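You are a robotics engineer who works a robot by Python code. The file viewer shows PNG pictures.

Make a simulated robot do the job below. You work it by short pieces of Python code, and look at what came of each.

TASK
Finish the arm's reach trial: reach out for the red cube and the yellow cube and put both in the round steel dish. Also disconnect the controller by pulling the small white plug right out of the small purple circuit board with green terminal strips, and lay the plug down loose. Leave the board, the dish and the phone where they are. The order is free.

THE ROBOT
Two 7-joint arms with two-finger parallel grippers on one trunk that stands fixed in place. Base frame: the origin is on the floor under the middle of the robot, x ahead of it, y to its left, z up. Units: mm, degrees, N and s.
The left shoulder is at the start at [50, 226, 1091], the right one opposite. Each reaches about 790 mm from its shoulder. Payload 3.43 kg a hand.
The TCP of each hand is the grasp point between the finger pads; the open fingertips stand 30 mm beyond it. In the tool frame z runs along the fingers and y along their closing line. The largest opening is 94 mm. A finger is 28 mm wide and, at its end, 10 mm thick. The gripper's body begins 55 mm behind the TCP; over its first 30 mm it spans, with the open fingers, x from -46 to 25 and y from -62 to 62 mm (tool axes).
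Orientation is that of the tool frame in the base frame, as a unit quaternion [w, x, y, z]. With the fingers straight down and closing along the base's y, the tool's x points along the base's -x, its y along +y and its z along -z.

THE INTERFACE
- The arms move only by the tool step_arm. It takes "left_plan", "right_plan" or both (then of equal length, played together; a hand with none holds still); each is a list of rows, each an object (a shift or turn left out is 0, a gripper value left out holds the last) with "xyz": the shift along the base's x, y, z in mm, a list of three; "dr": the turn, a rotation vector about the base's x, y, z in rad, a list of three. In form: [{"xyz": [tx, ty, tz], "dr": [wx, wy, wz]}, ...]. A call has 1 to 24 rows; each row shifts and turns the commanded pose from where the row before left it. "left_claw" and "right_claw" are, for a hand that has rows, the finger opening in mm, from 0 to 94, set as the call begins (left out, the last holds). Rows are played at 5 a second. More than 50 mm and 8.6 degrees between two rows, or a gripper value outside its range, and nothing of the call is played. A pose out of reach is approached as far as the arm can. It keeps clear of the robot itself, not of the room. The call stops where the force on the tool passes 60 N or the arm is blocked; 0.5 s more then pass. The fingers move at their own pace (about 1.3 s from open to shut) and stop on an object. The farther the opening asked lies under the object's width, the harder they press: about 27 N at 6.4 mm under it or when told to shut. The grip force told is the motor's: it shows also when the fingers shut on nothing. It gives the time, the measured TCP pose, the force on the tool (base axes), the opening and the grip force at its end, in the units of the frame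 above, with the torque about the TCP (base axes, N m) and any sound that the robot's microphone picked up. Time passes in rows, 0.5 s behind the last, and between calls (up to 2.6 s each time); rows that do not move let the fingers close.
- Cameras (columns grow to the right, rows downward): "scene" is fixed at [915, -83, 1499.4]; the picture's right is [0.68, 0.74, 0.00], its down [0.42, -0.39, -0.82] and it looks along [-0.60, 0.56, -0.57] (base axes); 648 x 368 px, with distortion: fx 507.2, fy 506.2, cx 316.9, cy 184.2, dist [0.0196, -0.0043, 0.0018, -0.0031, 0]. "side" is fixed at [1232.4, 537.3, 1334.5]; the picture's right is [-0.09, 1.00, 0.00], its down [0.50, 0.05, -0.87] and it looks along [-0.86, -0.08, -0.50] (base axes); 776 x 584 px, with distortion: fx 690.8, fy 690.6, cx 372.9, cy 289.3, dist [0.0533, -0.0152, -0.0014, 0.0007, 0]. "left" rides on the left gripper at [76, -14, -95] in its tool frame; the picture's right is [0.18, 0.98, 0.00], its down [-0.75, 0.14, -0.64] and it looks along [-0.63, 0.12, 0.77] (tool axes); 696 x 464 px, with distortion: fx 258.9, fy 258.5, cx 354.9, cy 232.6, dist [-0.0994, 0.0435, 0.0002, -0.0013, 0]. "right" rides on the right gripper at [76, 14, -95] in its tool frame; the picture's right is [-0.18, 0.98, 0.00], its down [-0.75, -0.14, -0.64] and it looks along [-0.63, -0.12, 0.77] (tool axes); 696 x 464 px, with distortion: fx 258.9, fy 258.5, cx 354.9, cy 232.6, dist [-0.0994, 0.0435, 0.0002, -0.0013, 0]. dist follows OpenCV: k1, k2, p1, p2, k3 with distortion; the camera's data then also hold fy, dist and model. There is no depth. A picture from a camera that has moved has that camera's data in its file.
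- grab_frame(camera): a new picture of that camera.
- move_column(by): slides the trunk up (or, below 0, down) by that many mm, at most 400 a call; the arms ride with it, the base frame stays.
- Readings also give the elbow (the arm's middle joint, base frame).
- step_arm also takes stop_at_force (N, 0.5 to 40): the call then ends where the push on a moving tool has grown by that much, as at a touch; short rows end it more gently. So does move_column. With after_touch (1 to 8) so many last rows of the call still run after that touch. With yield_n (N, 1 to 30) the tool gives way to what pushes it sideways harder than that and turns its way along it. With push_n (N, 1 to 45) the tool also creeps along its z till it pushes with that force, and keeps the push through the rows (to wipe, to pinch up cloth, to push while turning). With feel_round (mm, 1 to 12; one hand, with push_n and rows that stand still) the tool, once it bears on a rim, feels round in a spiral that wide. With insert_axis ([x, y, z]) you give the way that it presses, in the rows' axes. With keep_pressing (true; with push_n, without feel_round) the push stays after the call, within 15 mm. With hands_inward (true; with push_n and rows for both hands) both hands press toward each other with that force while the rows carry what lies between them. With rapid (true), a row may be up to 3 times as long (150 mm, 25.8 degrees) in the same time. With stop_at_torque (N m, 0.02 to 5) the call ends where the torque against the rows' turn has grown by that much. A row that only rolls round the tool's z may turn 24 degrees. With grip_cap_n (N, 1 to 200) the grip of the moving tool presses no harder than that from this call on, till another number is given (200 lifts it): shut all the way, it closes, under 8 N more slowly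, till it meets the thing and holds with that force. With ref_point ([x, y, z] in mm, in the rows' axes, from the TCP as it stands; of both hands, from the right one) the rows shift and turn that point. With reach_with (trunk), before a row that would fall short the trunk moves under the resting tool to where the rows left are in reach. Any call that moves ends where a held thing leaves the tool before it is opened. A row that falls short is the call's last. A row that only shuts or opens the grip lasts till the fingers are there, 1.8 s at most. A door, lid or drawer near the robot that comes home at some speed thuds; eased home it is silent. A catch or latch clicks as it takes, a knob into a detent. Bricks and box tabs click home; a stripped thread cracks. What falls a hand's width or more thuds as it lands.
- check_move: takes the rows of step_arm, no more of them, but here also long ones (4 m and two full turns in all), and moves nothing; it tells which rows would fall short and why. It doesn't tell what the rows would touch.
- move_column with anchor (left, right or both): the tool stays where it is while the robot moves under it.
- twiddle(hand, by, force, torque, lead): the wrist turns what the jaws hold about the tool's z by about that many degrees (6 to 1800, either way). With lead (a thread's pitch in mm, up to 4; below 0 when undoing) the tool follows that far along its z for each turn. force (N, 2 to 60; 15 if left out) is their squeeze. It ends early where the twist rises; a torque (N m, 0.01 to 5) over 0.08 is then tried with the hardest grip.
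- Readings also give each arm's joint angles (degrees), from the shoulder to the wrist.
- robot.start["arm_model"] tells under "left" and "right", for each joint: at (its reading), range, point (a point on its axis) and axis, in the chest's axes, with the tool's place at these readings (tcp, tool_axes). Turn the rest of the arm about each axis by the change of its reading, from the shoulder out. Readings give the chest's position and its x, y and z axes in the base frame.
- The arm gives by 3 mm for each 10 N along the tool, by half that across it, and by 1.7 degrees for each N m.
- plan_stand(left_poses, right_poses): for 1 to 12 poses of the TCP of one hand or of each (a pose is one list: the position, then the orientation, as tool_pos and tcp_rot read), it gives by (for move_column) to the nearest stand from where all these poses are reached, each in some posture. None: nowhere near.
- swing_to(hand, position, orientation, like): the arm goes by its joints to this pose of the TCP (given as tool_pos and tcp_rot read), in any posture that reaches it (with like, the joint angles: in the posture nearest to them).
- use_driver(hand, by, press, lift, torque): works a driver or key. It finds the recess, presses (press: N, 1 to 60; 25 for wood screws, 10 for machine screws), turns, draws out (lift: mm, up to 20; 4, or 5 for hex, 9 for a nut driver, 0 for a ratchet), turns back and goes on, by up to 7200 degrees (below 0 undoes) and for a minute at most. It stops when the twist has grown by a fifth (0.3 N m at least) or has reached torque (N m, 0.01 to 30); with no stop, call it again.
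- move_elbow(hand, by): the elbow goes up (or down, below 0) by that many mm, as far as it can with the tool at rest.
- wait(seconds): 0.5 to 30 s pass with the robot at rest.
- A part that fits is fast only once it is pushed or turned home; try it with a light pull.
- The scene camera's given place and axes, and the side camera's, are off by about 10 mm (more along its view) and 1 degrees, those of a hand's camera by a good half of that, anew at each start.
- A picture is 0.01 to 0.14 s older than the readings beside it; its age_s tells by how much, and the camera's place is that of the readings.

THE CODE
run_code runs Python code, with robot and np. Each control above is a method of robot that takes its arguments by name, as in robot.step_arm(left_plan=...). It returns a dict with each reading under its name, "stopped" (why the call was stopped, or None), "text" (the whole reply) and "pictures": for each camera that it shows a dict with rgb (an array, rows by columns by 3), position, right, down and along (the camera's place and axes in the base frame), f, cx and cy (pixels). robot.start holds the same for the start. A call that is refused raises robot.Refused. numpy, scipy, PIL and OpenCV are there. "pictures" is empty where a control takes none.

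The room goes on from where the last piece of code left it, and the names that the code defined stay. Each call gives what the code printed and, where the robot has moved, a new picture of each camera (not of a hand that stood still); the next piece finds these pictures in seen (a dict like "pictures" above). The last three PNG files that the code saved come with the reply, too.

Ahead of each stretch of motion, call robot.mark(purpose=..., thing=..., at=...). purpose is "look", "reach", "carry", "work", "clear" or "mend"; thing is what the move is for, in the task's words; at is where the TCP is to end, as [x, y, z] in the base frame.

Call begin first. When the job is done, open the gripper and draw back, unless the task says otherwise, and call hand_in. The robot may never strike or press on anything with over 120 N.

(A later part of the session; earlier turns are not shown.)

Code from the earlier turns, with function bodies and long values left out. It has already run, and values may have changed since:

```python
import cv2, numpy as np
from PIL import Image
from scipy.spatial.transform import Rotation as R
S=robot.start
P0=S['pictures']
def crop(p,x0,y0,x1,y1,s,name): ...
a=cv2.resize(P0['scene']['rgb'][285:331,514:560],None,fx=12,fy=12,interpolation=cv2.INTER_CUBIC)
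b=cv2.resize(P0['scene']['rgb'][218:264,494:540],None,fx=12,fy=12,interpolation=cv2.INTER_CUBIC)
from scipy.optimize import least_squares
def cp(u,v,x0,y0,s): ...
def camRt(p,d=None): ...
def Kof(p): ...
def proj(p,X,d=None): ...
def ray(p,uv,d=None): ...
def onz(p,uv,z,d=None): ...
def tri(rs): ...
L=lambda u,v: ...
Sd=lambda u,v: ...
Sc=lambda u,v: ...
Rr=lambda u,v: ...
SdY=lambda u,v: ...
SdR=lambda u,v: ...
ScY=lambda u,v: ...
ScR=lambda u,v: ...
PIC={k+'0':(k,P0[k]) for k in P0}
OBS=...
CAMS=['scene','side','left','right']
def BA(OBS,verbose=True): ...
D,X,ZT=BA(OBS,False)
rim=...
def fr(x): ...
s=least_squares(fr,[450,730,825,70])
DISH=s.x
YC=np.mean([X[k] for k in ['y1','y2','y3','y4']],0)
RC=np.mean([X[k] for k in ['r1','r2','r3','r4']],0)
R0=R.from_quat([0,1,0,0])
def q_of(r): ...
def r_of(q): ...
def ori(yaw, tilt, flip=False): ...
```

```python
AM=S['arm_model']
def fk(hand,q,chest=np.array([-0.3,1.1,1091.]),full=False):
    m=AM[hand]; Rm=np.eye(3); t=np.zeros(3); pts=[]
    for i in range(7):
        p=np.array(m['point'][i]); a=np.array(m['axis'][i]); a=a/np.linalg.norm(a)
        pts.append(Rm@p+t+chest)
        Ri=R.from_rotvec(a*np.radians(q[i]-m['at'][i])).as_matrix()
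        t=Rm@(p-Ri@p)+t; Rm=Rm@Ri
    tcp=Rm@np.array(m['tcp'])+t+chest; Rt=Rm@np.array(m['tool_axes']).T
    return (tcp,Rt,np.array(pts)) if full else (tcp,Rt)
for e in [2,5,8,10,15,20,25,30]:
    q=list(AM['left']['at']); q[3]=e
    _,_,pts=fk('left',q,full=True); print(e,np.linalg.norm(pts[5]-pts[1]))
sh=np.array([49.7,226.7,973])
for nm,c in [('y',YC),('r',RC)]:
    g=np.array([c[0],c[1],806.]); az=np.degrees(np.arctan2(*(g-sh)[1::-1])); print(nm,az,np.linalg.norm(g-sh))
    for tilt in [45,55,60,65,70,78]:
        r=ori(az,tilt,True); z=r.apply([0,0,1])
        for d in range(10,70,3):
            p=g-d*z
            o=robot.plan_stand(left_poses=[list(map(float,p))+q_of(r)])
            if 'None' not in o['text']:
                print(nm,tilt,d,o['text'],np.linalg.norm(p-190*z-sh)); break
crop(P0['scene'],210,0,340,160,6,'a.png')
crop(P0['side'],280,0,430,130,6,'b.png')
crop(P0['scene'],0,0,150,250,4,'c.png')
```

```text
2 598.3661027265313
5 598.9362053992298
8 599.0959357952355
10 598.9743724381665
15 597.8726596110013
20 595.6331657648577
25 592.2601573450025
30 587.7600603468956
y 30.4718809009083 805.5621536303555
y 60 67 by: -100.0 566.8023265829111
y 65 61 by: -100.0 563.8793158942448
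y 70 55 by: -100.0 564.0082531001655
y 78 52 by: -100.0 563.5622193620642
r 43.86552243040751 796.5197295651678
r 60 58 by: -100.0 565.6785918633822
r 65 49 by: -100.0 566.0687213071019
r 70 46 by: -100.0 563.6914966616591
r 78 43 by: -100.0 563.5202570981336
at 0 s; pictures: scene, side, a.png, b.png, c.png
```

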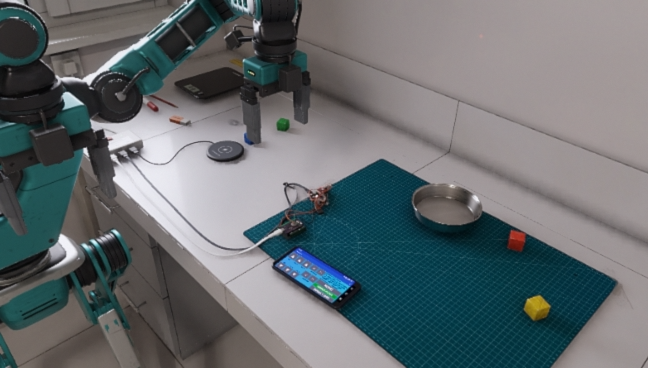

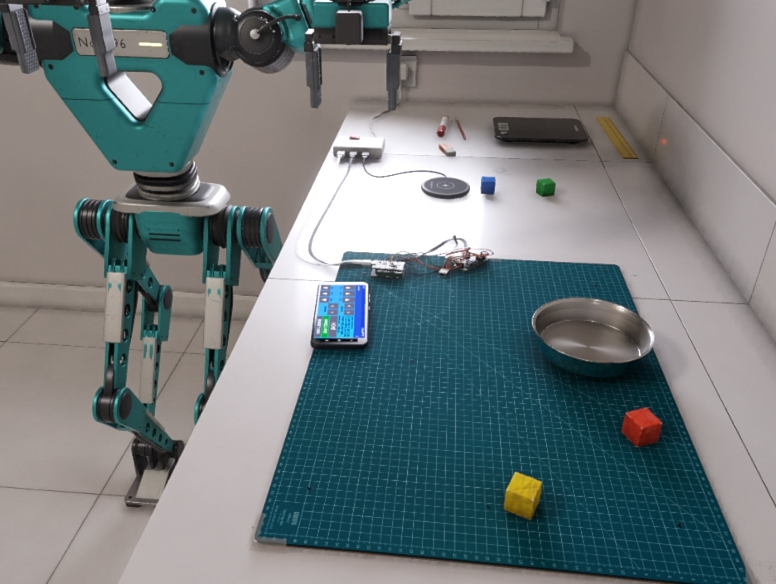

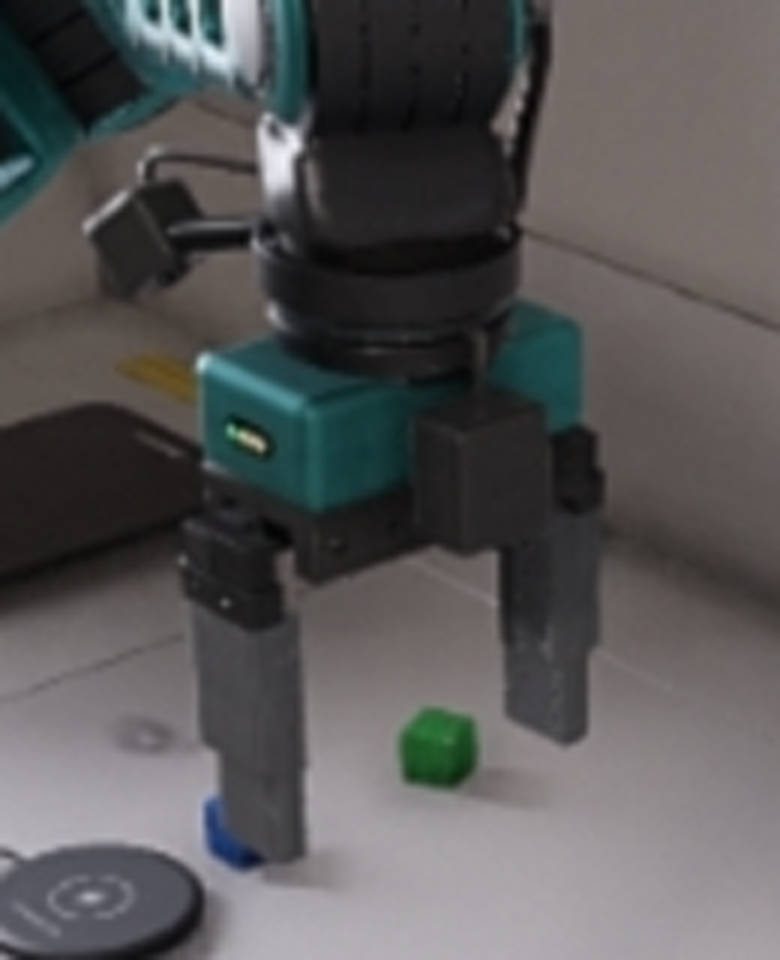

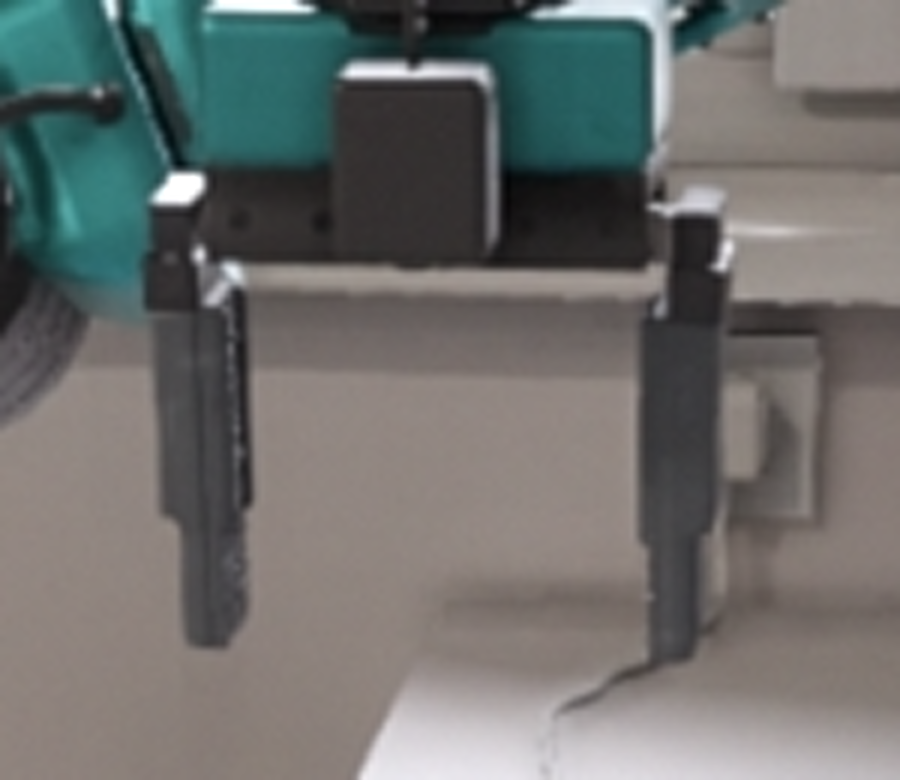

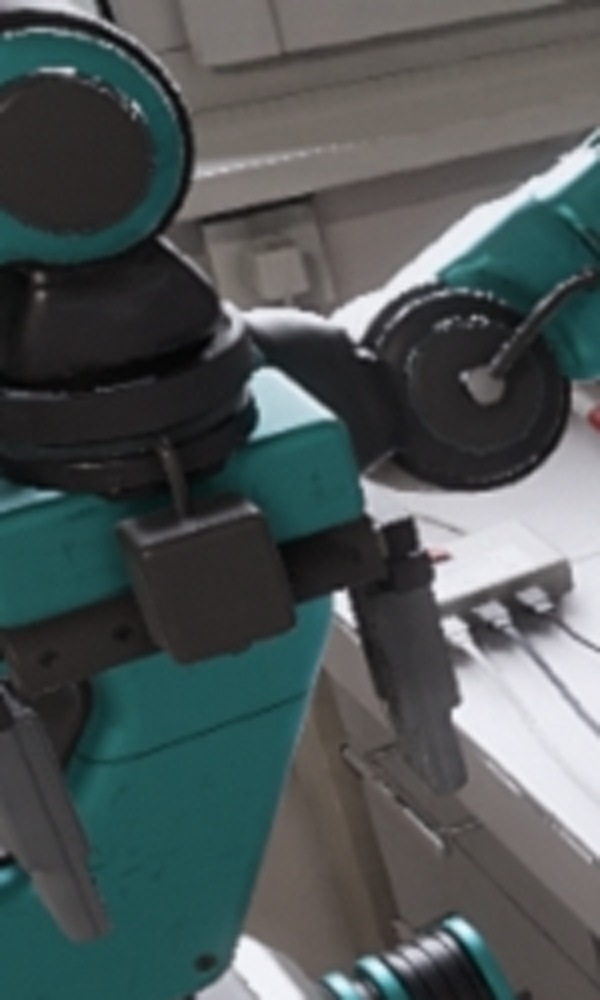

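```python
pL=np.array(S['left_tool_pos']); rL=r_of(S['left_tcp_rot'])
def row(p0,r0,p1,r1): return {'xyz':[float(a) for a in np.array(p1)-p0],'dr':[float(a) for a in (r1*r0.inv()).as_rotvec()]}
g=np.array([YC[0],YC[1],806.+118]); az=30.5
for fl in [False]:
  for tilt in [70]:
    r=ori(az,tilt,fl); z=r.apply([0,0,1])
    for d in [60,45,35,28,22,15,0]:
        p=g-d*z
        o=robot.check_move(left_plan=[row(pL,rL,p,r)])
        print(d,round(np.linalg.norm(p-190*z-sh-[0,0,118]),1),o['text'])
print(o.keys())
g=np.array([YC[0],YC[1],806.])
for d in [45,30,22]:
    p=g-d*z
    o=robot.check_move(left_plan=[row(pL,rL,p,r)]); print(d,o['text'])
```

```text
60 559.1 left hand would fall short: row 1 (row 1: joint 1 at its end (1 is at the shoulder); short by 17.0 mm and 3.0 degrees; another posture of the arm reaches the last pose; with reach_with the robot looks for a place from which the rows are in reach)
45 573.8 left hand would fall short: row 1 (row 1: joint 1 at its end (1 is at the shoulder); short by 30.0 mm and 5.0 degrees; another posture of the arm reaches the last pose; with reach_with the robot looks for a place from which the rows are in reach)
35 583.6 left hand would fall short: row 1 (row 1: joint 1 at its end (1 is at the shoulder); short by 41.0 mm and 7.0 degrees; another posture of the arm reaches the last pose; with reach_with the robot looks for a place from which the rows are in reach)
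28 590.5 left hand would fall short: row 1 (row 1: joint 1 at its end (1 is at the shoulder); short by 46.0 mm and 7.0 degrees; another posture of the arm reaches the last pose; with reach_with the robot looks for a place from which the rows are in reach)
22 596.4 left hand would fall short: row 1 (row 1: joint 1 at its end (1 is at the shoulder); short by 55.0 mm and 9.0 degrees; another posture of the arm reaches the last pose; with reach_with the robot looks for a place from which the rows are in reach)
15 603.3 left hand would fall short: row 1 (row 1: joint 1 at its end (1 is at the shoulder); short by 60.0 mm and 9.0 degrees; the last pose is in reach with the trunk moved by -50.0 mm; with reach_with the robot looks for a place from which the rows are in reach)
0 618.0 left hand would fall short: row 1 (row 1: joint 1 at its end (1 is at the shoulder); short by 74.0 mm and 11.0 degrees; no clear posture reaches the last pose from here; with reach_with the robot looks for a place from which the rows are in reach)
dict_keys(['stopped', 'text', 'left hand would fall short', 'pictures'])
45 left hand would fall short: row 1 (row 1: joint 1 at its end (1 is at the shoulder); short by 100.0 mm and 15.0 degrees; the last pose is in reach with the trunk moved by -50.0 mm; with reach_with the robot looks for a place from which the rows are in reach)
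30 left hand would fall short: row 1 (row 1: joint 1 at its end (1 is at the shoulder); short by 114.0 mm and 16.0 degrees; the last pose is in reach with the trunk moved by -100.0 mm; with reach_with the robot looks for a place from which the rows are in reach)
22 left hand would fall short: row 1 (row 1: joint 1 at its end (1 is at the shoulder); short by 119.0 mm and 17.0 degrees; the last pose is in reach with the trunk moved by -100.0 mm; with reach_with the robot looks for a place from which the rows are in reach)
at 0 s; pictures: scene, side
```

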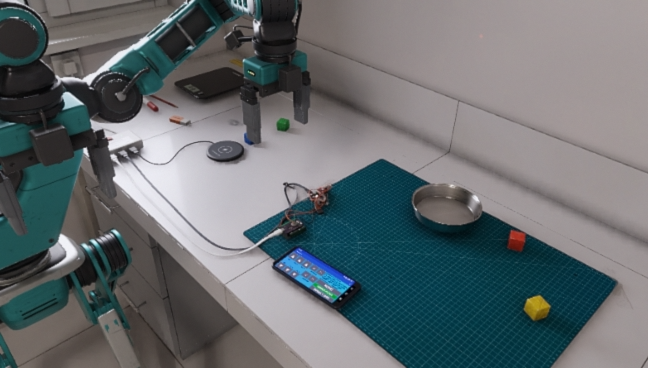

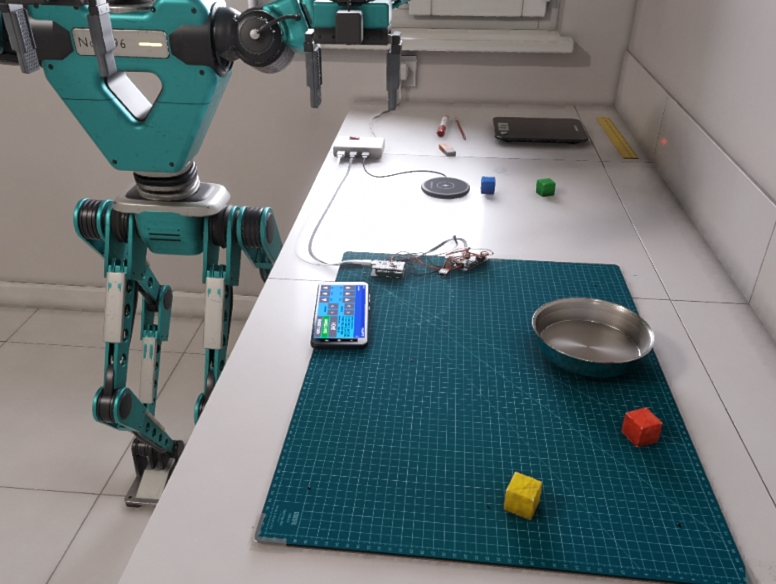

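```python
def grab(cam,n=4):
    ps=[robot.grab_frame(camera=cam)['pictures'][cam] for _ in range(n)]
    p=dict(ps[-1]); p['rgb']=np.mean([q['rgb'] for q in ps],0).round().astype(np.uint8); return p
def ortho(p,d,xr,yr,z,s,name=None,grid=10,gamma=1.0):
    xs=np.arange(xr[0],xr[1],1/s); ys=np.arange(yr[0],yr[1],1/s)
    XX,YY=np.meshgrid(xs,ys,indexing='ij')
    uv=proj(p,np.stack([XX.ravel(),YY.ravel(),np.full(XX.size,z)],1),d).reshape(*XX.shape,2).astype(np.float32)
    im=cv2.remap(p['rgb'],uv[...,0],uv[...,1],cv2.INTER_CUBIC)
    im=(255*(im/255.)**gamma).astype(np.uint8)
    for x in range(int(np.ceil(xr[0]/grid)*grid),int(xr[1]),grid):
        v=int((x-xr[0])*s); cv2.putText(im,str(x),(0,v+4),0,.4,(255,255,0),1)
        for y in range(int(np.ceil(yr[0]/grid)*grid),int(yr[1]),grid):
            u=int((y-yr[0])*s); cv2.circle(im,(u,v),1,(255,255,0),-1)
    for y in range(int(np.ceil(yr[0]/grid)*grid),int(yr[1]),grid):
        cv2.putText(im,str(y),(int((y-yr[0])*s)-12,12),0,.4,(255,255,0),1)
    if name: Image.fromarray(im).save(name)
    return im
pl=grab('left'); psd=grab('side'); psc=grab('scene')
ortho(pl,D['left'],(190,330),(320,500),808,6,'a.png',gamma=.7)
def cropg(p,x0,y0,x1,y1,s,name,g=.6):
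    im=cv2.resize(p['rgb'][y0:y1,x0:x1],None,fx=s,fy=s,interpolation=cv2.INTER_CUBIC)
    Image.fromarray((255*(im/255.)**g).astype(np.uint8)).save(name)
cropg(psd,340,245,420,290,14,'b.png')
cropg(psc,90,125,330,275,5,'c.png',.8)
```

```text
at 0 s; pictures: a.png, b.png, c.png
```

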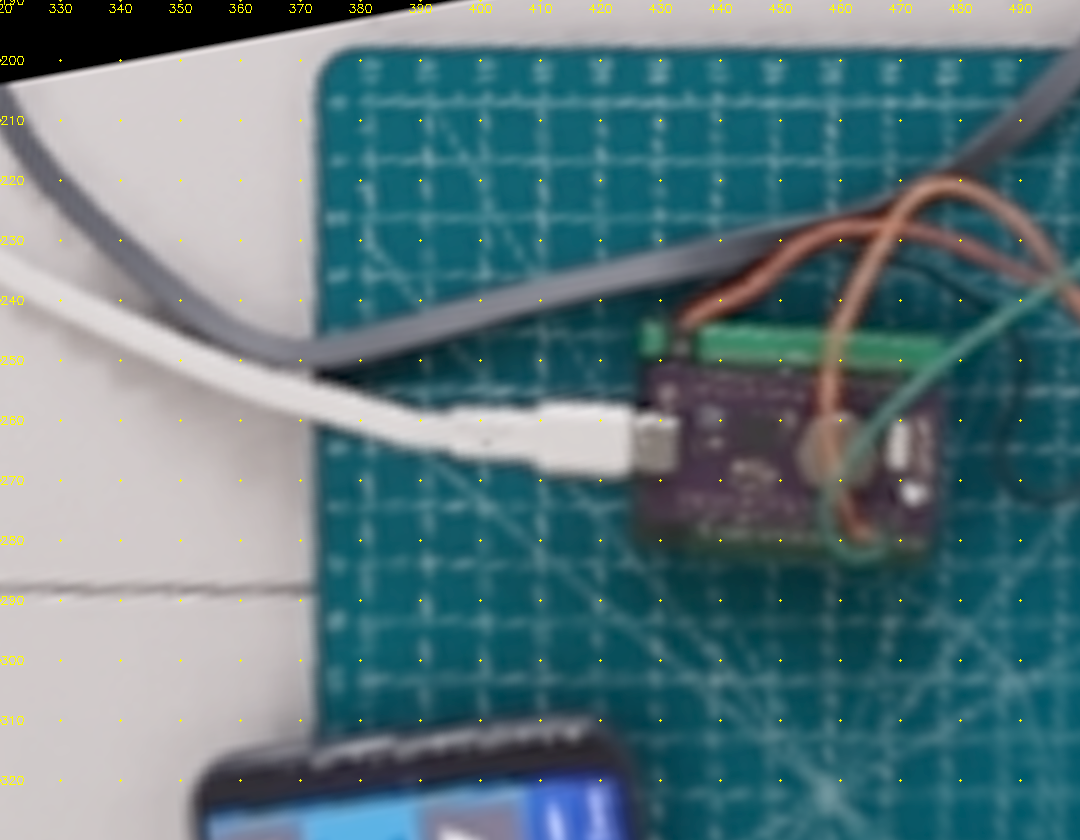

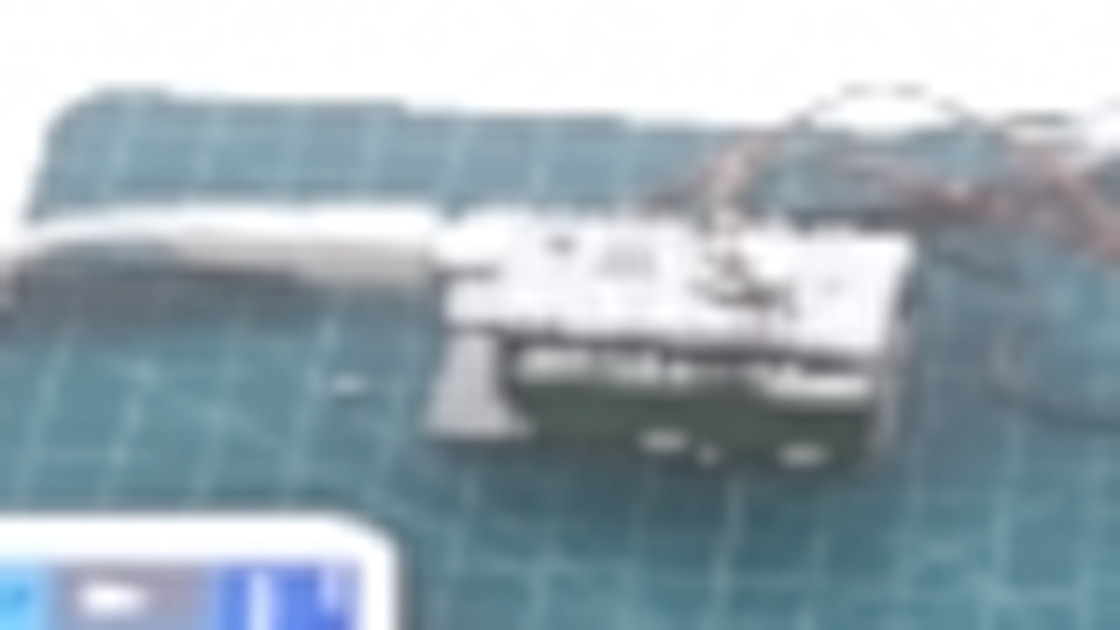

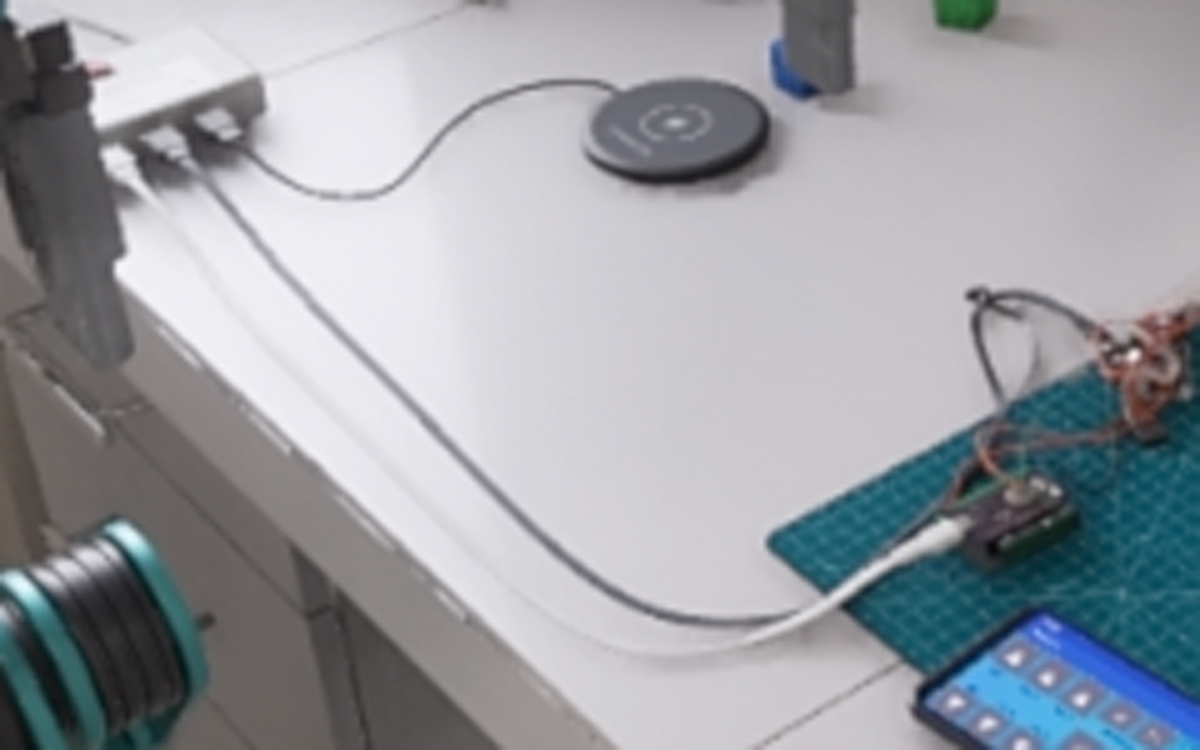

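```python
def ik(hand,p,r,q0,chest=np.array([-0.3,1.1,1091.]),w=0.02,elbow_z=None):
    rg=np.array(AM[hand]['range'])
    def f(q):
        t,Rt,pts=fk(hand,q,chest,True)
        e=np.r_[t-p,200*(R.from_matrix(Rt)*r.inv()).as_rotvec(),w*(q-q0)]
        if elbow_z is not None: e=np.r_[e,0.1*(pts[3,2]-elbow_z)]
        return e
    s=least_squares(f,np.clip(q0,rg[:,0]+.1,rg[:,1]-.1),bounds=(rg[:,0],rg[:,1]))
    return s.x,np.linalg.norm(s.fun[:6]),fk(hand,s.x,chest,True)[2][3]
def chk(poses,p0=None,r0=None):
    p0=pL if p0 is None else p0; r0=rL if r0 is None else r0; rows=[]
    for p,r in poses:
        rows.append(row(p0,r0,p,r)); p0,r0=np.array(p,float),r
    return robot.check_move(left_plan=rows)['text']
rP=ori(87,0,True); print(rP.as_matrix())
rY=ori(30.5,69,True); gY=np.array([YC[0],YC[1],812.+118]); pY=gY-23*rY.apply([0,0,1])
seq=[([263,409,890],rP),([263,409,829],rP),([262,385,829],rP),([275,385,822],rP),([275,385,900],rP),([450,470,950],ori(50,40,True)),(pY-60*rY.apply([0,0,1]),rY),(pY-10*rY.apply([0,0,1]),rY),(pY,rY)]
print(chk(seq))
print(chk([([305,407,960],ori(150,0,True)),([305,407,860],rP)]+seq[1:]))
for ez in [960,1000,1040]:
    for q0 in [[-10,75,0,120,90,-90,-60],[-10,75,0,120,90,-90,120]]:
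        print(ez,ik('left',np.array([263,409,885.]),rP,np.array(q0,float),elbow_z=ez))
for q0 in [[70,45,-70,20,90,-20,100],[70,45,70,20,90,-20,100],[70,45,0,20,170,-20,100],[70,45,70,20,90,-20,-170]]:
    print(ik('left',pY,rY,np.array(q0,float)))
```

```text
[[ 0.05  1.    0.  ]
 [ 1.   -0.05  0.  ]
 [ 0.    0.   -1.  ]]
every row is in reach
every row is in reach
960 (array([ -24.78,   60.95,   37.54,  131.76,   75.54, -113.99,  -69.68]), np.float64(0.012008684578122325), array([  6.75, 498.13, 960.04]))
960 (array([-66.  ,  64.62,  11.23, 144.  , 164.  ,  68.63, 152.71]), np.float64(199.13917288461747), array([ -58.09,  502.79, 1021.54]))
1000 (array([ -37.37,   67.27,   44.83,  131.76,   79.74, -105.6 ,  -67.73]), np.float64(0.018579964765667957), array([ -2.39, 512.29, 999.38]))
1000 (array([-66.  ,  64.92,  11.13, 144.  , 164.  ,  68.73, 153.02]), np.float64(199.13792692654005), array([ -56.78,  503.44, 1022.11]))
1040 (array([-54.99,  72.21,  57.59, 131.76,  83.28, -97.66, -66.52]), np.float64(0.02442289925146133), array([  -6.98,  521.09, 1038.14]))
1040 (array([-66.  ,  65.22,  11.03, 144.  , 164.  ,  68.84, 153.32]), np.float64(199.13781411342356), array([ -55.48,  504.09, 1022.69]))
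(array([  81.38,   31.27, -147.  ,    2.  ,  159.26,  -11.97,  172.  ]), np.float64(6.421421949043154), array([ 309.46,  375.12, 1034.73]))
(array([ 71.08,  24.33,  36.64,  20.74, -15.45, -22.69, 167.39]), np.float64(0.08125442674396134), array([ 312.12,  362.68, 1018.07]))
(array([ 70.  ,  25.88,  26.97,  20.78,  -9.57, -23.11, 172.  ]), np.float64(0.1888129030781201), array([ 308.93,  367.4 , 1015.65]))
(array([  68.82,   31.76,   -6.28,   20.7 ,    9.47,  -23.09, -172.  ]), np.float64(0.017859282255569767), array([ 298.8 ,  384.69, 1015.78]))
at 0 s; pictures: scene, side
```

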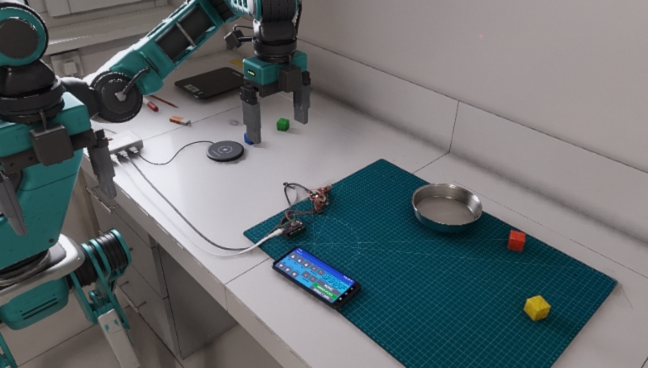

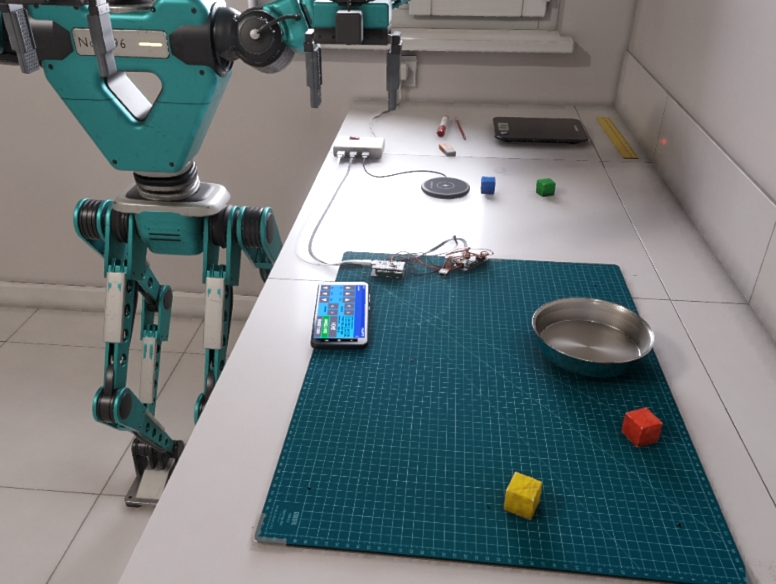

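```python
from scipy.spatial.transform import Slerp
from scipy.ndimage import gaussian_filter1d
CUR={'p':pL.copy(),'r':rL}
def path_rows(wps,vmax=35,wmax=7.5,blend=0.0,p0=None,r0=None,nmin=1,ease=2.5):
    p0=CUR['p'] if p0 is None else p0; r0=CUR['r'] if r0 is None else r0
    ps=[np.array(p0,float)]+[np.array(p,float) for p,_ in wps]; rs=[r0]+[r for _,r in wps]
    c=[0]
    for i in range(len(wps)):
        c.append(c[-1]+max(np.linalg.norm(ps[i+1]-ps[i])/vmax,np.degrees((rs[i+1]*rs[i].inv()).magnitude())/wmax,1e-3))
    T=c[-1]; s=np.linspace(0,T,401)
    Pp=np.stack([np.interp(s,c,[p[k] for p in ps]) for k in range(3)],1)
    if blend>0:
        ext=np.vstack([2*Pp[0]-Pp[:0:-1],Pp,2*Pp[-1]-Pp[-2::-1]])
        Pp=gaussian_filter1d(ext,blend/T*400,axis=0)[400:801]
    sl=Slerp(c,R.concatenate(rs))
    n=nmin
    while True:
        v=np.minimum(1,np.minimum(np.arange(1,n+1),np.arange(n,0,-1))/ease)
        if v.sum()>=T: break
        n+=1
    u=np.clip(np.cumsum(v)/v.sum()*T,0,T)
    poses=[(np.array([np.interp(a,s,Pp[:,k]) for k in range(3)]),sl(a)) for a in u]
    rows=[]; a,b=ps[0],rs[0]
    for p,r in poses: rows.append(row(a,b,p,r)); a,b=p,r
    return rows,poses
def show(o):
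    for k in ['stopped','t','left_tool_pos','left_tcp_rot','left_ft_force','left_wrist_torque','left_grip_width','left_finger_force','left_joint angles','left_elbow','chest position','trunk travel left (down, up)']:
        print(k,o.get(k))
    for k in o:
        if k not in S and k!='pictures': print(k,o[k])
def go(wps,claw=None,hold=0,vmax=35,wmax=7.5,blend=0.,nmin=1,ease=2.5,**kw):
    rows,poses=path_rows(wps,vmax,wmax,blend,nmin=nmin,ease=ease)
    rows+= [{'xyz':[0,0,0]}]*hold
    assert len(rows)<=24,len(rows)
    if claw is not None: kw['left_claw']=claw
    o=robot.step_arm(left_plan=rows,**kw)
    if o['stopped']: CUR['p']=np.array(o['left_tool_pos']); CUR['r']=r_of(o['left_tcp_rot'])
    else: CUR['p'],CUR['r']=poses[-1]
    show(o); return o
tgt=[263.0,408.5,875.]
rows,_=path_rows([(tgt,rP)]); print(len(rows),robot.check_move(left_plan=rows)['text'])
robot.mark(purpose='reach',thing='small white plug',at=tgt)
o=go([(tgt,rP)],claw=28)
```

```text
15 every row is in reach
stopped None
t 3.4
left_tool_pos [262.6, 408.6, 872.7]
left_tcp_rot [-0.001, 0.726, 0.688, 0.002]
left_ft_force [-0.3, -0.1, -0.2]
left_wrist_torque [0.02, 0.02, -0.01]
left_grip_width 27.4
left_finger_force 0.2
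left_joint angles [35.8, 109.6, -52.1, 131.7, 92.4, -68.7, -65.6]
left_elbow [6.5, 516.8, 1166.4]
chest position [-0.3, 1.1, 1091.4]
trunk travel left (down, up) [-118.0, 148.0]
left joints allow a turn about the tool's z of [100.0, -230.0]
at 3 s; pictures: scene, left, side
```

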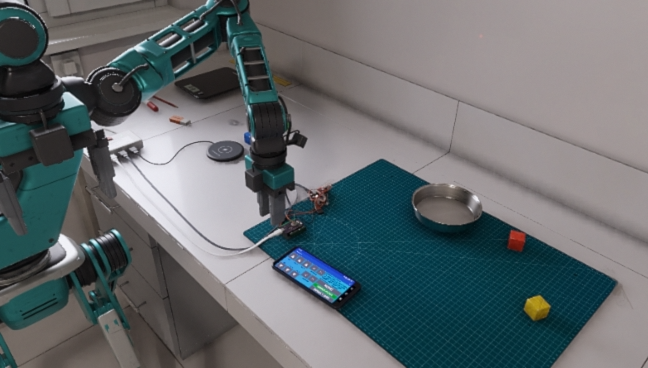

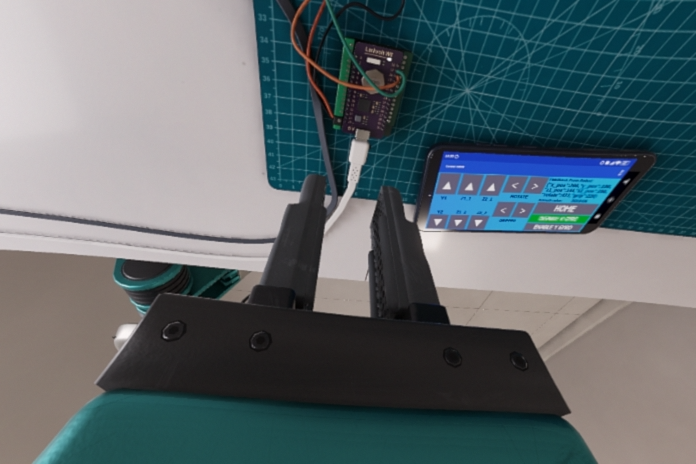

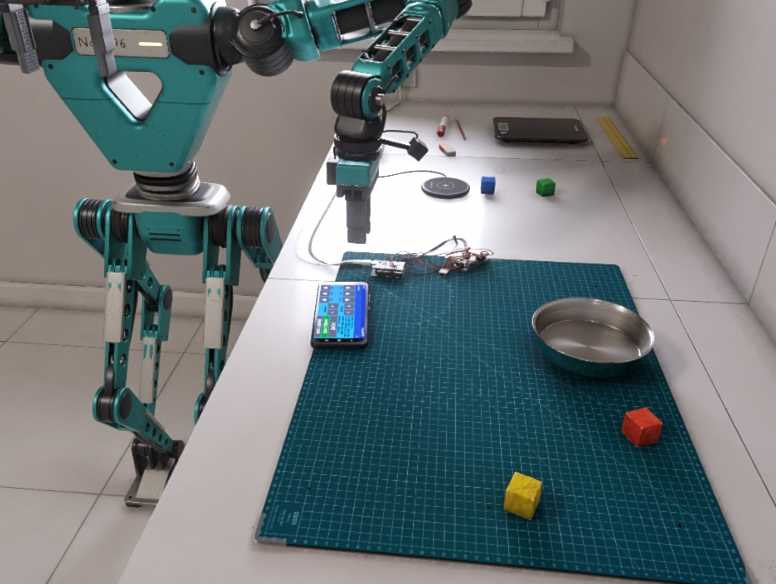

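```python
p1=grab('left'); PIC['left1']=('left',p1); ps1=grab('side'); pc1=grab('scene')
o=robot.grab_frame(camera='left'); print(o['text']); print(p1['position'])
cropg(p1,290,10,440,230,5,'a.png',.7)
cropg(p1,400,60,670,260,5,'b.png',.8)
cropg(ps1,310,110,440,290,6,'c.png',.7)
```

```text
taken
[252.5 486.  968.6]
at 3 s; pictures: a.png, b.png, c.png
```

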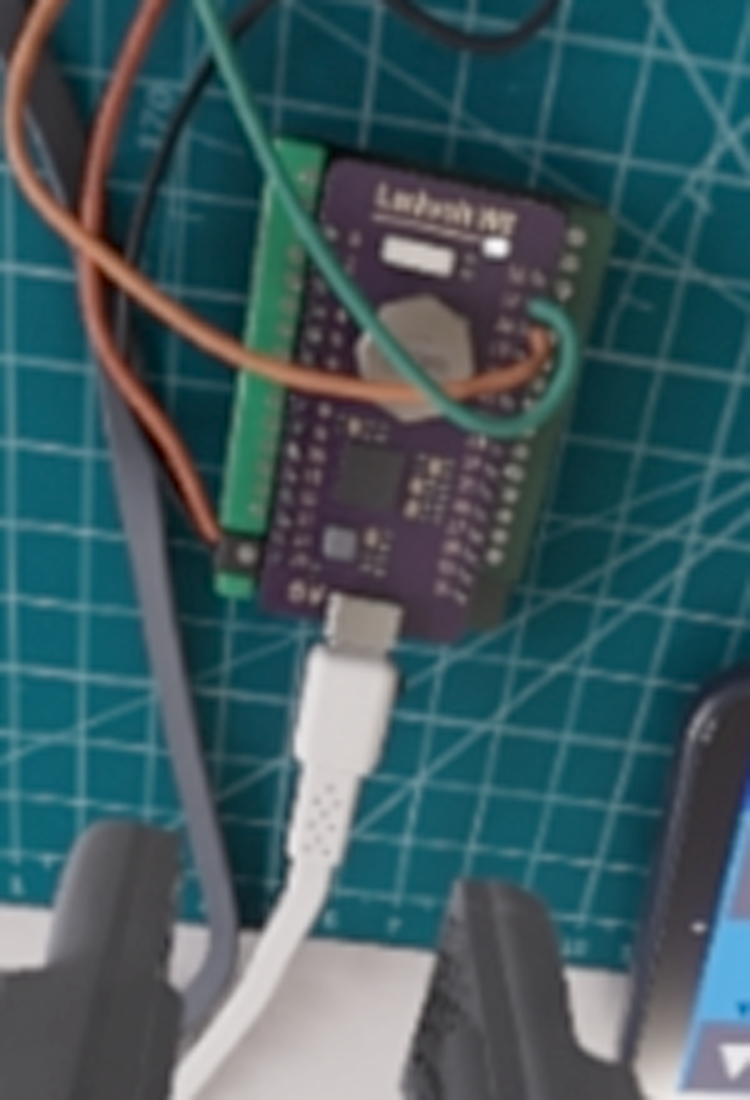

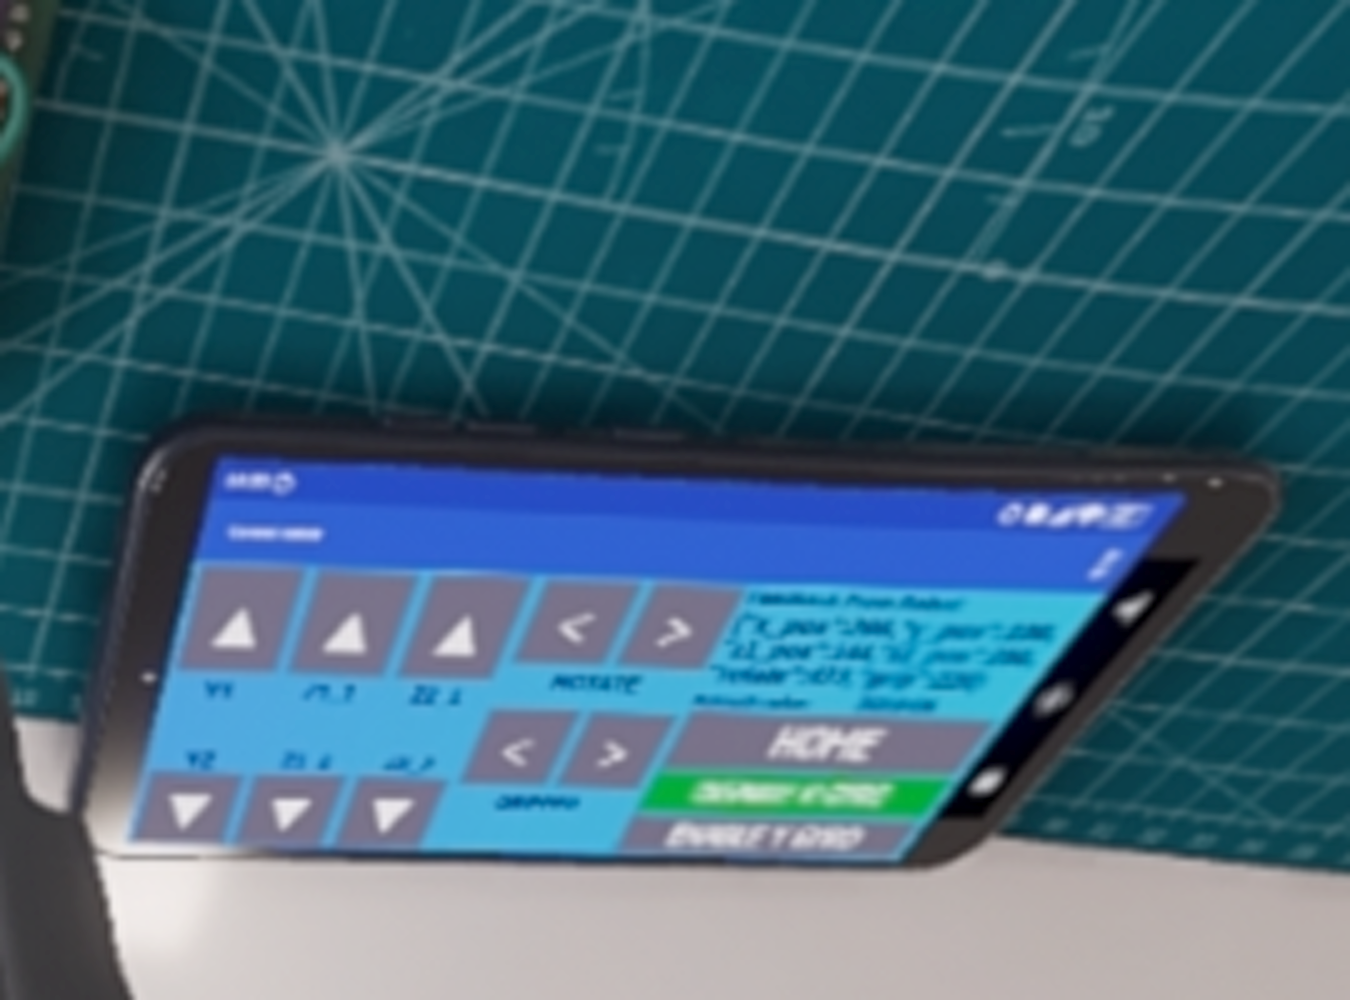

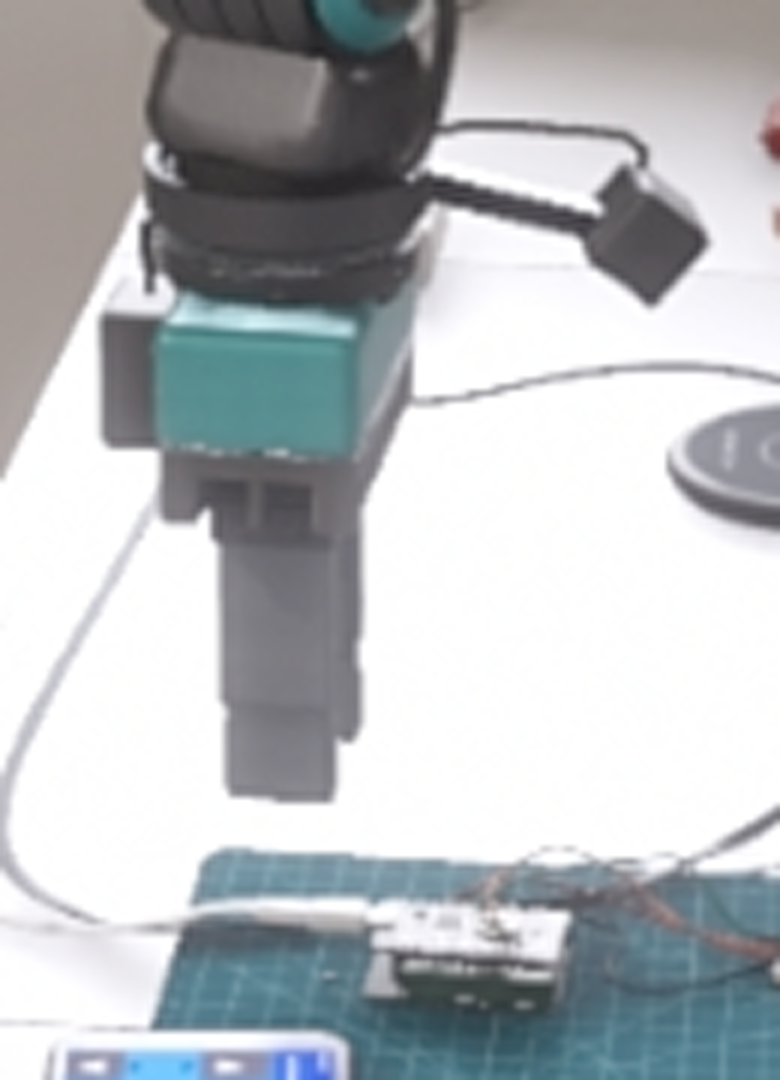

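```python
A1=lambda u,v:('left1',cp(u,v,290,10,5)); B1=lambda u,v:('left1',cp(u,v,400,60,5))
for n,uv in {'p1':(188,806),'p2':(290,810),'p3':(391,811),'p4':(236,633),'p5':(347,637),'p6':(456,640),'mrad':(336,153)}.items(): OBS[n].append(B1(*uv))
OBS['mA'].append(('left1',np.array([268.,187.])))
L5=lambda u,v:('left0',cp(u,v,330,10,5))
OBS['led']=[L5(380,408),A1(496,247),('scene0',cp(566,464,230,165,8))]
OBS['xtal']=[L5(381,375),A1(417,257),('scene0',cp(542,454,230,165,8))]
OBS['shell']=[L5(228,340),A1(364,624)]
OBS['plugc']=[L5(185,329),A1(347,712)]
PIC['side1']=('side',ps1)
OFF=np.array([77.3,-14.3,-94.8])
Rc_t=camRt(P0['left'])[0].T@rL.as_matrix()   # tool axes in camera axes
def tool_of(p):
    Rm,t=camRt(p); Rt=Rm@Rc_t; return t-Rt@OFF,Rt
KN=[]
def known(pic,uv,toolpic,pt,sg=1.0):
    t,Rt=tool_of(PIC[toolpic][1]); KN.append((pic,np.array(uv,float),t+Rt@np.array(pt,float),sg))
known('left1',A1(178,828)[1],'left1',(14,-13.7,30)); known('left1',A1(457,880)[1],'left1',(14,13.7,30))
known('left0',(261,166),'left0',(14,-47,30)); known('left0',L(603,587)[1],'left0',(14,47,30))
known('side1',cp(227,793,310,110,6),'left1',(-14,23.7,30)); known('side1',cp(328,802,310,110,6),'left1',(14,23.7,30))
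known('side0',cp(206,647,280,0,6),'left0',(-14,-52,30)); known('side0',cp(672,660,280,0,6),'left0',(-14,52,30))
def BA(OBS,verbose=True):
    names=list(OBS)
    X0=np.array([tri([ray(PIC[c][1],uv) for c,uv in OBS[n]]) for n in names])
    sig={'scene':[7,7,14,.7,.7,.7],'side':[7,7,14,.7,.7,.7],'left':[3.5,3.5,5,.4,.4,.4],'right':[3.5,3.5,5,.4,.4,.4]}
    def f(x):
        D={c:x[6*i:6*i+6] for i,c in enumerate(CAMS)}; zt=x[24]; X=x[25:].reshape(-1,3); r=[]
        for c in CAMS: r+=list(D[c]/sig[c])
        for pc in PIC:
            ids=[(i,uv) for i,n in enumerate(names) for c,uv in OBS[n] if c==pc]
            if ids: r+=list(((proj(PIC[pc][1],X[[i for i,_ in ids]],D[PIC[pc][0]])-np.array([uv for _,uv in ids]))/0.5).ravel())
        for n,Xi in zip(names,X):
            if n[0]=='m': r.append((Xi[2]-zt)/0.7)
        for pc,uv,Xk,sg in KN: r+=list((proj(PIC[pc][1],Xk,D[PIC[pc][0]])[0]-uv)/sg)
        return np.array(r)
    s=least_squares(f,np.r_[np.zeros(24),X0[0,2],X0.ravel()],loss='soft_l1',x_scale='jac')
    x=s.x; D={c:x[6*i:6*i+6] for i,c in enumerate(CAMS)}; X=dict(zip(names,x[25:].reshape(-1,3)))
    if verbose:
        print(D,x[24])
        for n in names: print(n,X[n],[round(float(np.linalg.norm(proj(PIC[c][1],X[n],D[PIC[c][0]])[0]-uv)),1) for c,uv in OBS[n]])
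        for pc,uv,Xk,sg in KN: print(pc,proj(PIC[pc][1],Xk,D[PIC[pc][0]])[0]-uv)
    return D,X,x[24]
D,X,ZT=BA(OBS)
print(tool_of(p1))
ortho(p1,D['left'],(225,305),(375,485),X['shell'][2],10,'a.png',gamma=.8)
```

```text
{'scene': array([ 1.99,  7.38, 18.19, -0.13,  0.5 , -0.27]), 'side': array([-6.6 ,  6.54,  8.22, -0.68, -0.41, -0.29]), 'left': array([ 2.94, -4.25,  4.96, -0.31, -0.14,  0.1 ]), 'right': array([ 4.21, -0.02,  6.6 , -0.08,  0.18, -0.12])} 783.9518600353161
mA [201.19 375.63 783.93] [0.5, 0.3, 0.5, 0.3]
mB [201.93 822.35 783.66] [0.4, 0.8, 0.3]
mC [799.98 373.04 783.67] [0.4, 0.1]
seam0 [295.92 265.26 778.05] [0.4, 1.1, 0.9, 0.5]
seam1 [295.79 373.28 778.77] [0.1, 0.2, 0.3]
seam2 [297.47 830.29 778.66] [0.6, 1.5, 0.5]
ms1 [277.07 775.76 783.87] [0.2, 0.2]
ms2 [500.37 505.94 784.58] [0.2, 0.3, 0.2, 0.1]
ms3 [735.06 776.13 784.07] [0.1, 0.2]
mrad [330.48 463.69 783.99] [0.3, 0.3, 0.1, 0.1]
p1 [340.52 366.43 793.25] [0.4, 0.1, 0.2, 0.1, 0.2]
p2 [357.87 368.13 793.31] [0.4, 0.1, 0.1, 0.2, 0.2]
p3 [375.36 370.05 793.26] [0.5, 0.1, 0.1, 0.2, 0.4]
p4 [336.86 399.59 793.48] [0.1, 0.6, 0.3, 0.1, 0.1]
p5 [354.22 401.45 793.44] [0.2, 0.3, 0.1, 0.2, 0.2]
p6 [371.62 403.35 793.32] [0.2, 0.2, 0.1, 0.2, 0.2]
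y1 [711.83 620.19 812.74] [0.0, 0.0]
y2 [721.54 645.79 811.14] [0.2, 0.5]
y3 [747.33 633.98 812.88] [0.1, 0.1]
y4 [736.08 610.23 811.95] [0.0, 0.1]
y4b [736.24 609.52 784.69] [0.1, 0.2]
y3b [746.98 634.94 784.64] [0.1, 0.1]
r1 [604.95 749.58 809.07] [0.1, 0.2]
r2 [593.94 773.95 810.34] [0.0, 0.0]
r3 [619.63 784.34 811.31] [0.1, 0.1]
r4 [630.81 760.35 811.26] [0.1, 0.3]
r4b [630.51 760.72 783.43] [0.2, 0.4]
r1b [605.43 749.56 781.94] [0.0, 0.0]
charger [-106.74  541.76  785.03] [0.1, 0.1]
green [-103.84  740.93  790.36] [0.1, 0.2]
sock [267.47 428.29 801.45] [0.1, 0.1, 0.1]
led [275.73 474.37 800.8 ] [0.2, 0.1, 0.4]
xtal [267.62 472.28 800.6 ] [0.3, 0.1, 0.2]
shell [267.75 431.43 799.69] [0.2, 0.1]
plugc [267.18 419.94 800.56] [0.1, 0.1]
left1 [2.63 0.94]
left1 [-0.65 -0.9 ]
left0 [ 0.57 -0.07]
left0 [-0.52 -0.37]
side1 [-0.32  0.41]
side1 [0.78 0.17]
side0 [ 0.06 -0.85]
side0 [-0.98 -0.62]
(array([263.03, 408.21, 873.71]), array([[ 0.05,  1.  ,  0.  ],
       [ 1.  , -0.05,  0.  ],
       [ 0.  ,  0.  , -1.  ]]))
at 3 s; pictures: a.png
```

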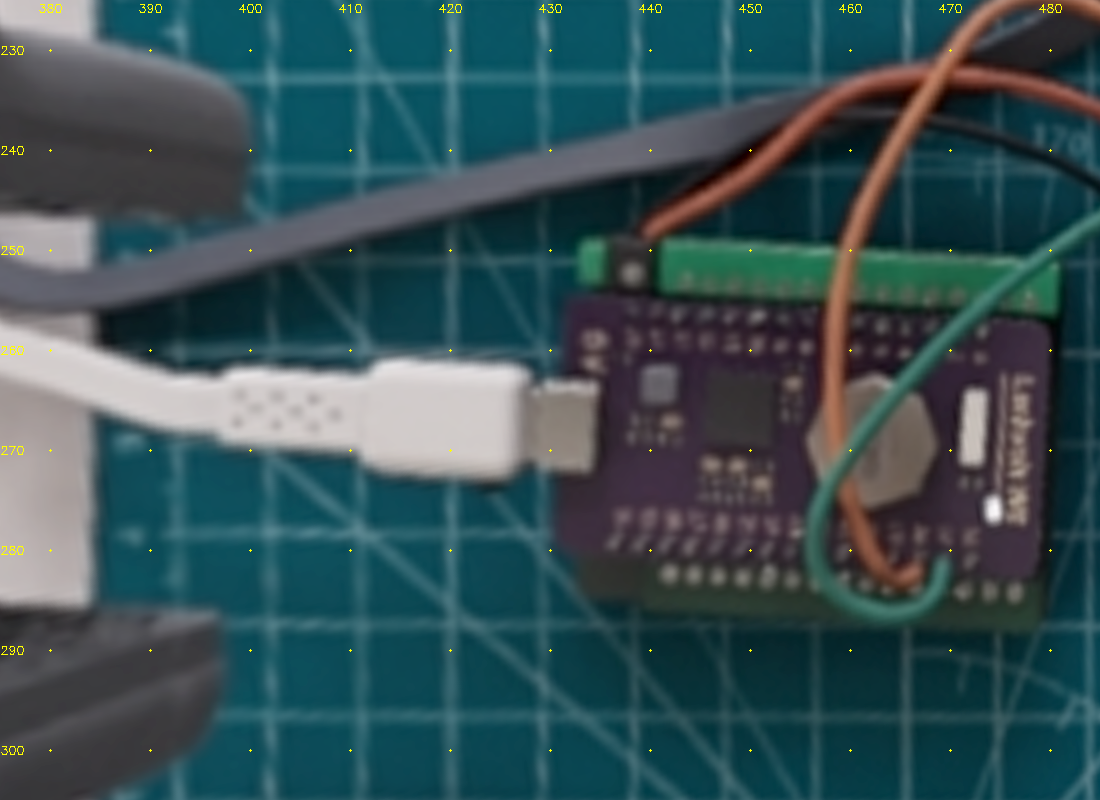

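```python
tgt=[266.6,412.2,823.3]
robot.mark(purpose='reach',thing='small white plug',at=tgt)
o=go([([266.6,412.2,850.],rP),(tgt,rP)],claw=23,vmax=14,blend=.4,ease=2)
p2=grab('left'); PIC['left2']=('left',p2); ps2=grab('side'); pc2=grab('scene')
print(tool_of(p2)[0])
cropg(p2,280,40,440,260,5,'a.png',.7)
cropg(ps2,320,200,440,300,8,'b.png',.7)
ortho(p2,D['left'],(225,305),(375,485),X['shell'][2],10,'c.png',gamma=.8)
```

```text
stopped None
t 4.8
left_tool_pos [267.3, 414.4, 822.7]
left_tcp_rot [-0.001, 0.725, 0.689, 0.002]
left_ft_force [-0.2, -0.3, 0.0]
left_wrist_torque [-0.04, 0.0, 0.01]
left_grip_width 23.4
left_finger_force 0.2
left_joint angles [31.3, 104.3, -56.9, 128.2, 84.3, -63.0, -63.7]
left_elbow [30.4, 524.1, 1147.2]
chest position [-0.3, 1.1, 1091.4]
trunk travel left (down, up) [-118.0, 148.0]
left joints allow a turn about the tool's z of [100.0, -230.0]
[267.06 413.94 822.06]
at 5 s; pictures: scene, left, side, a.png, b.png, c.png
```

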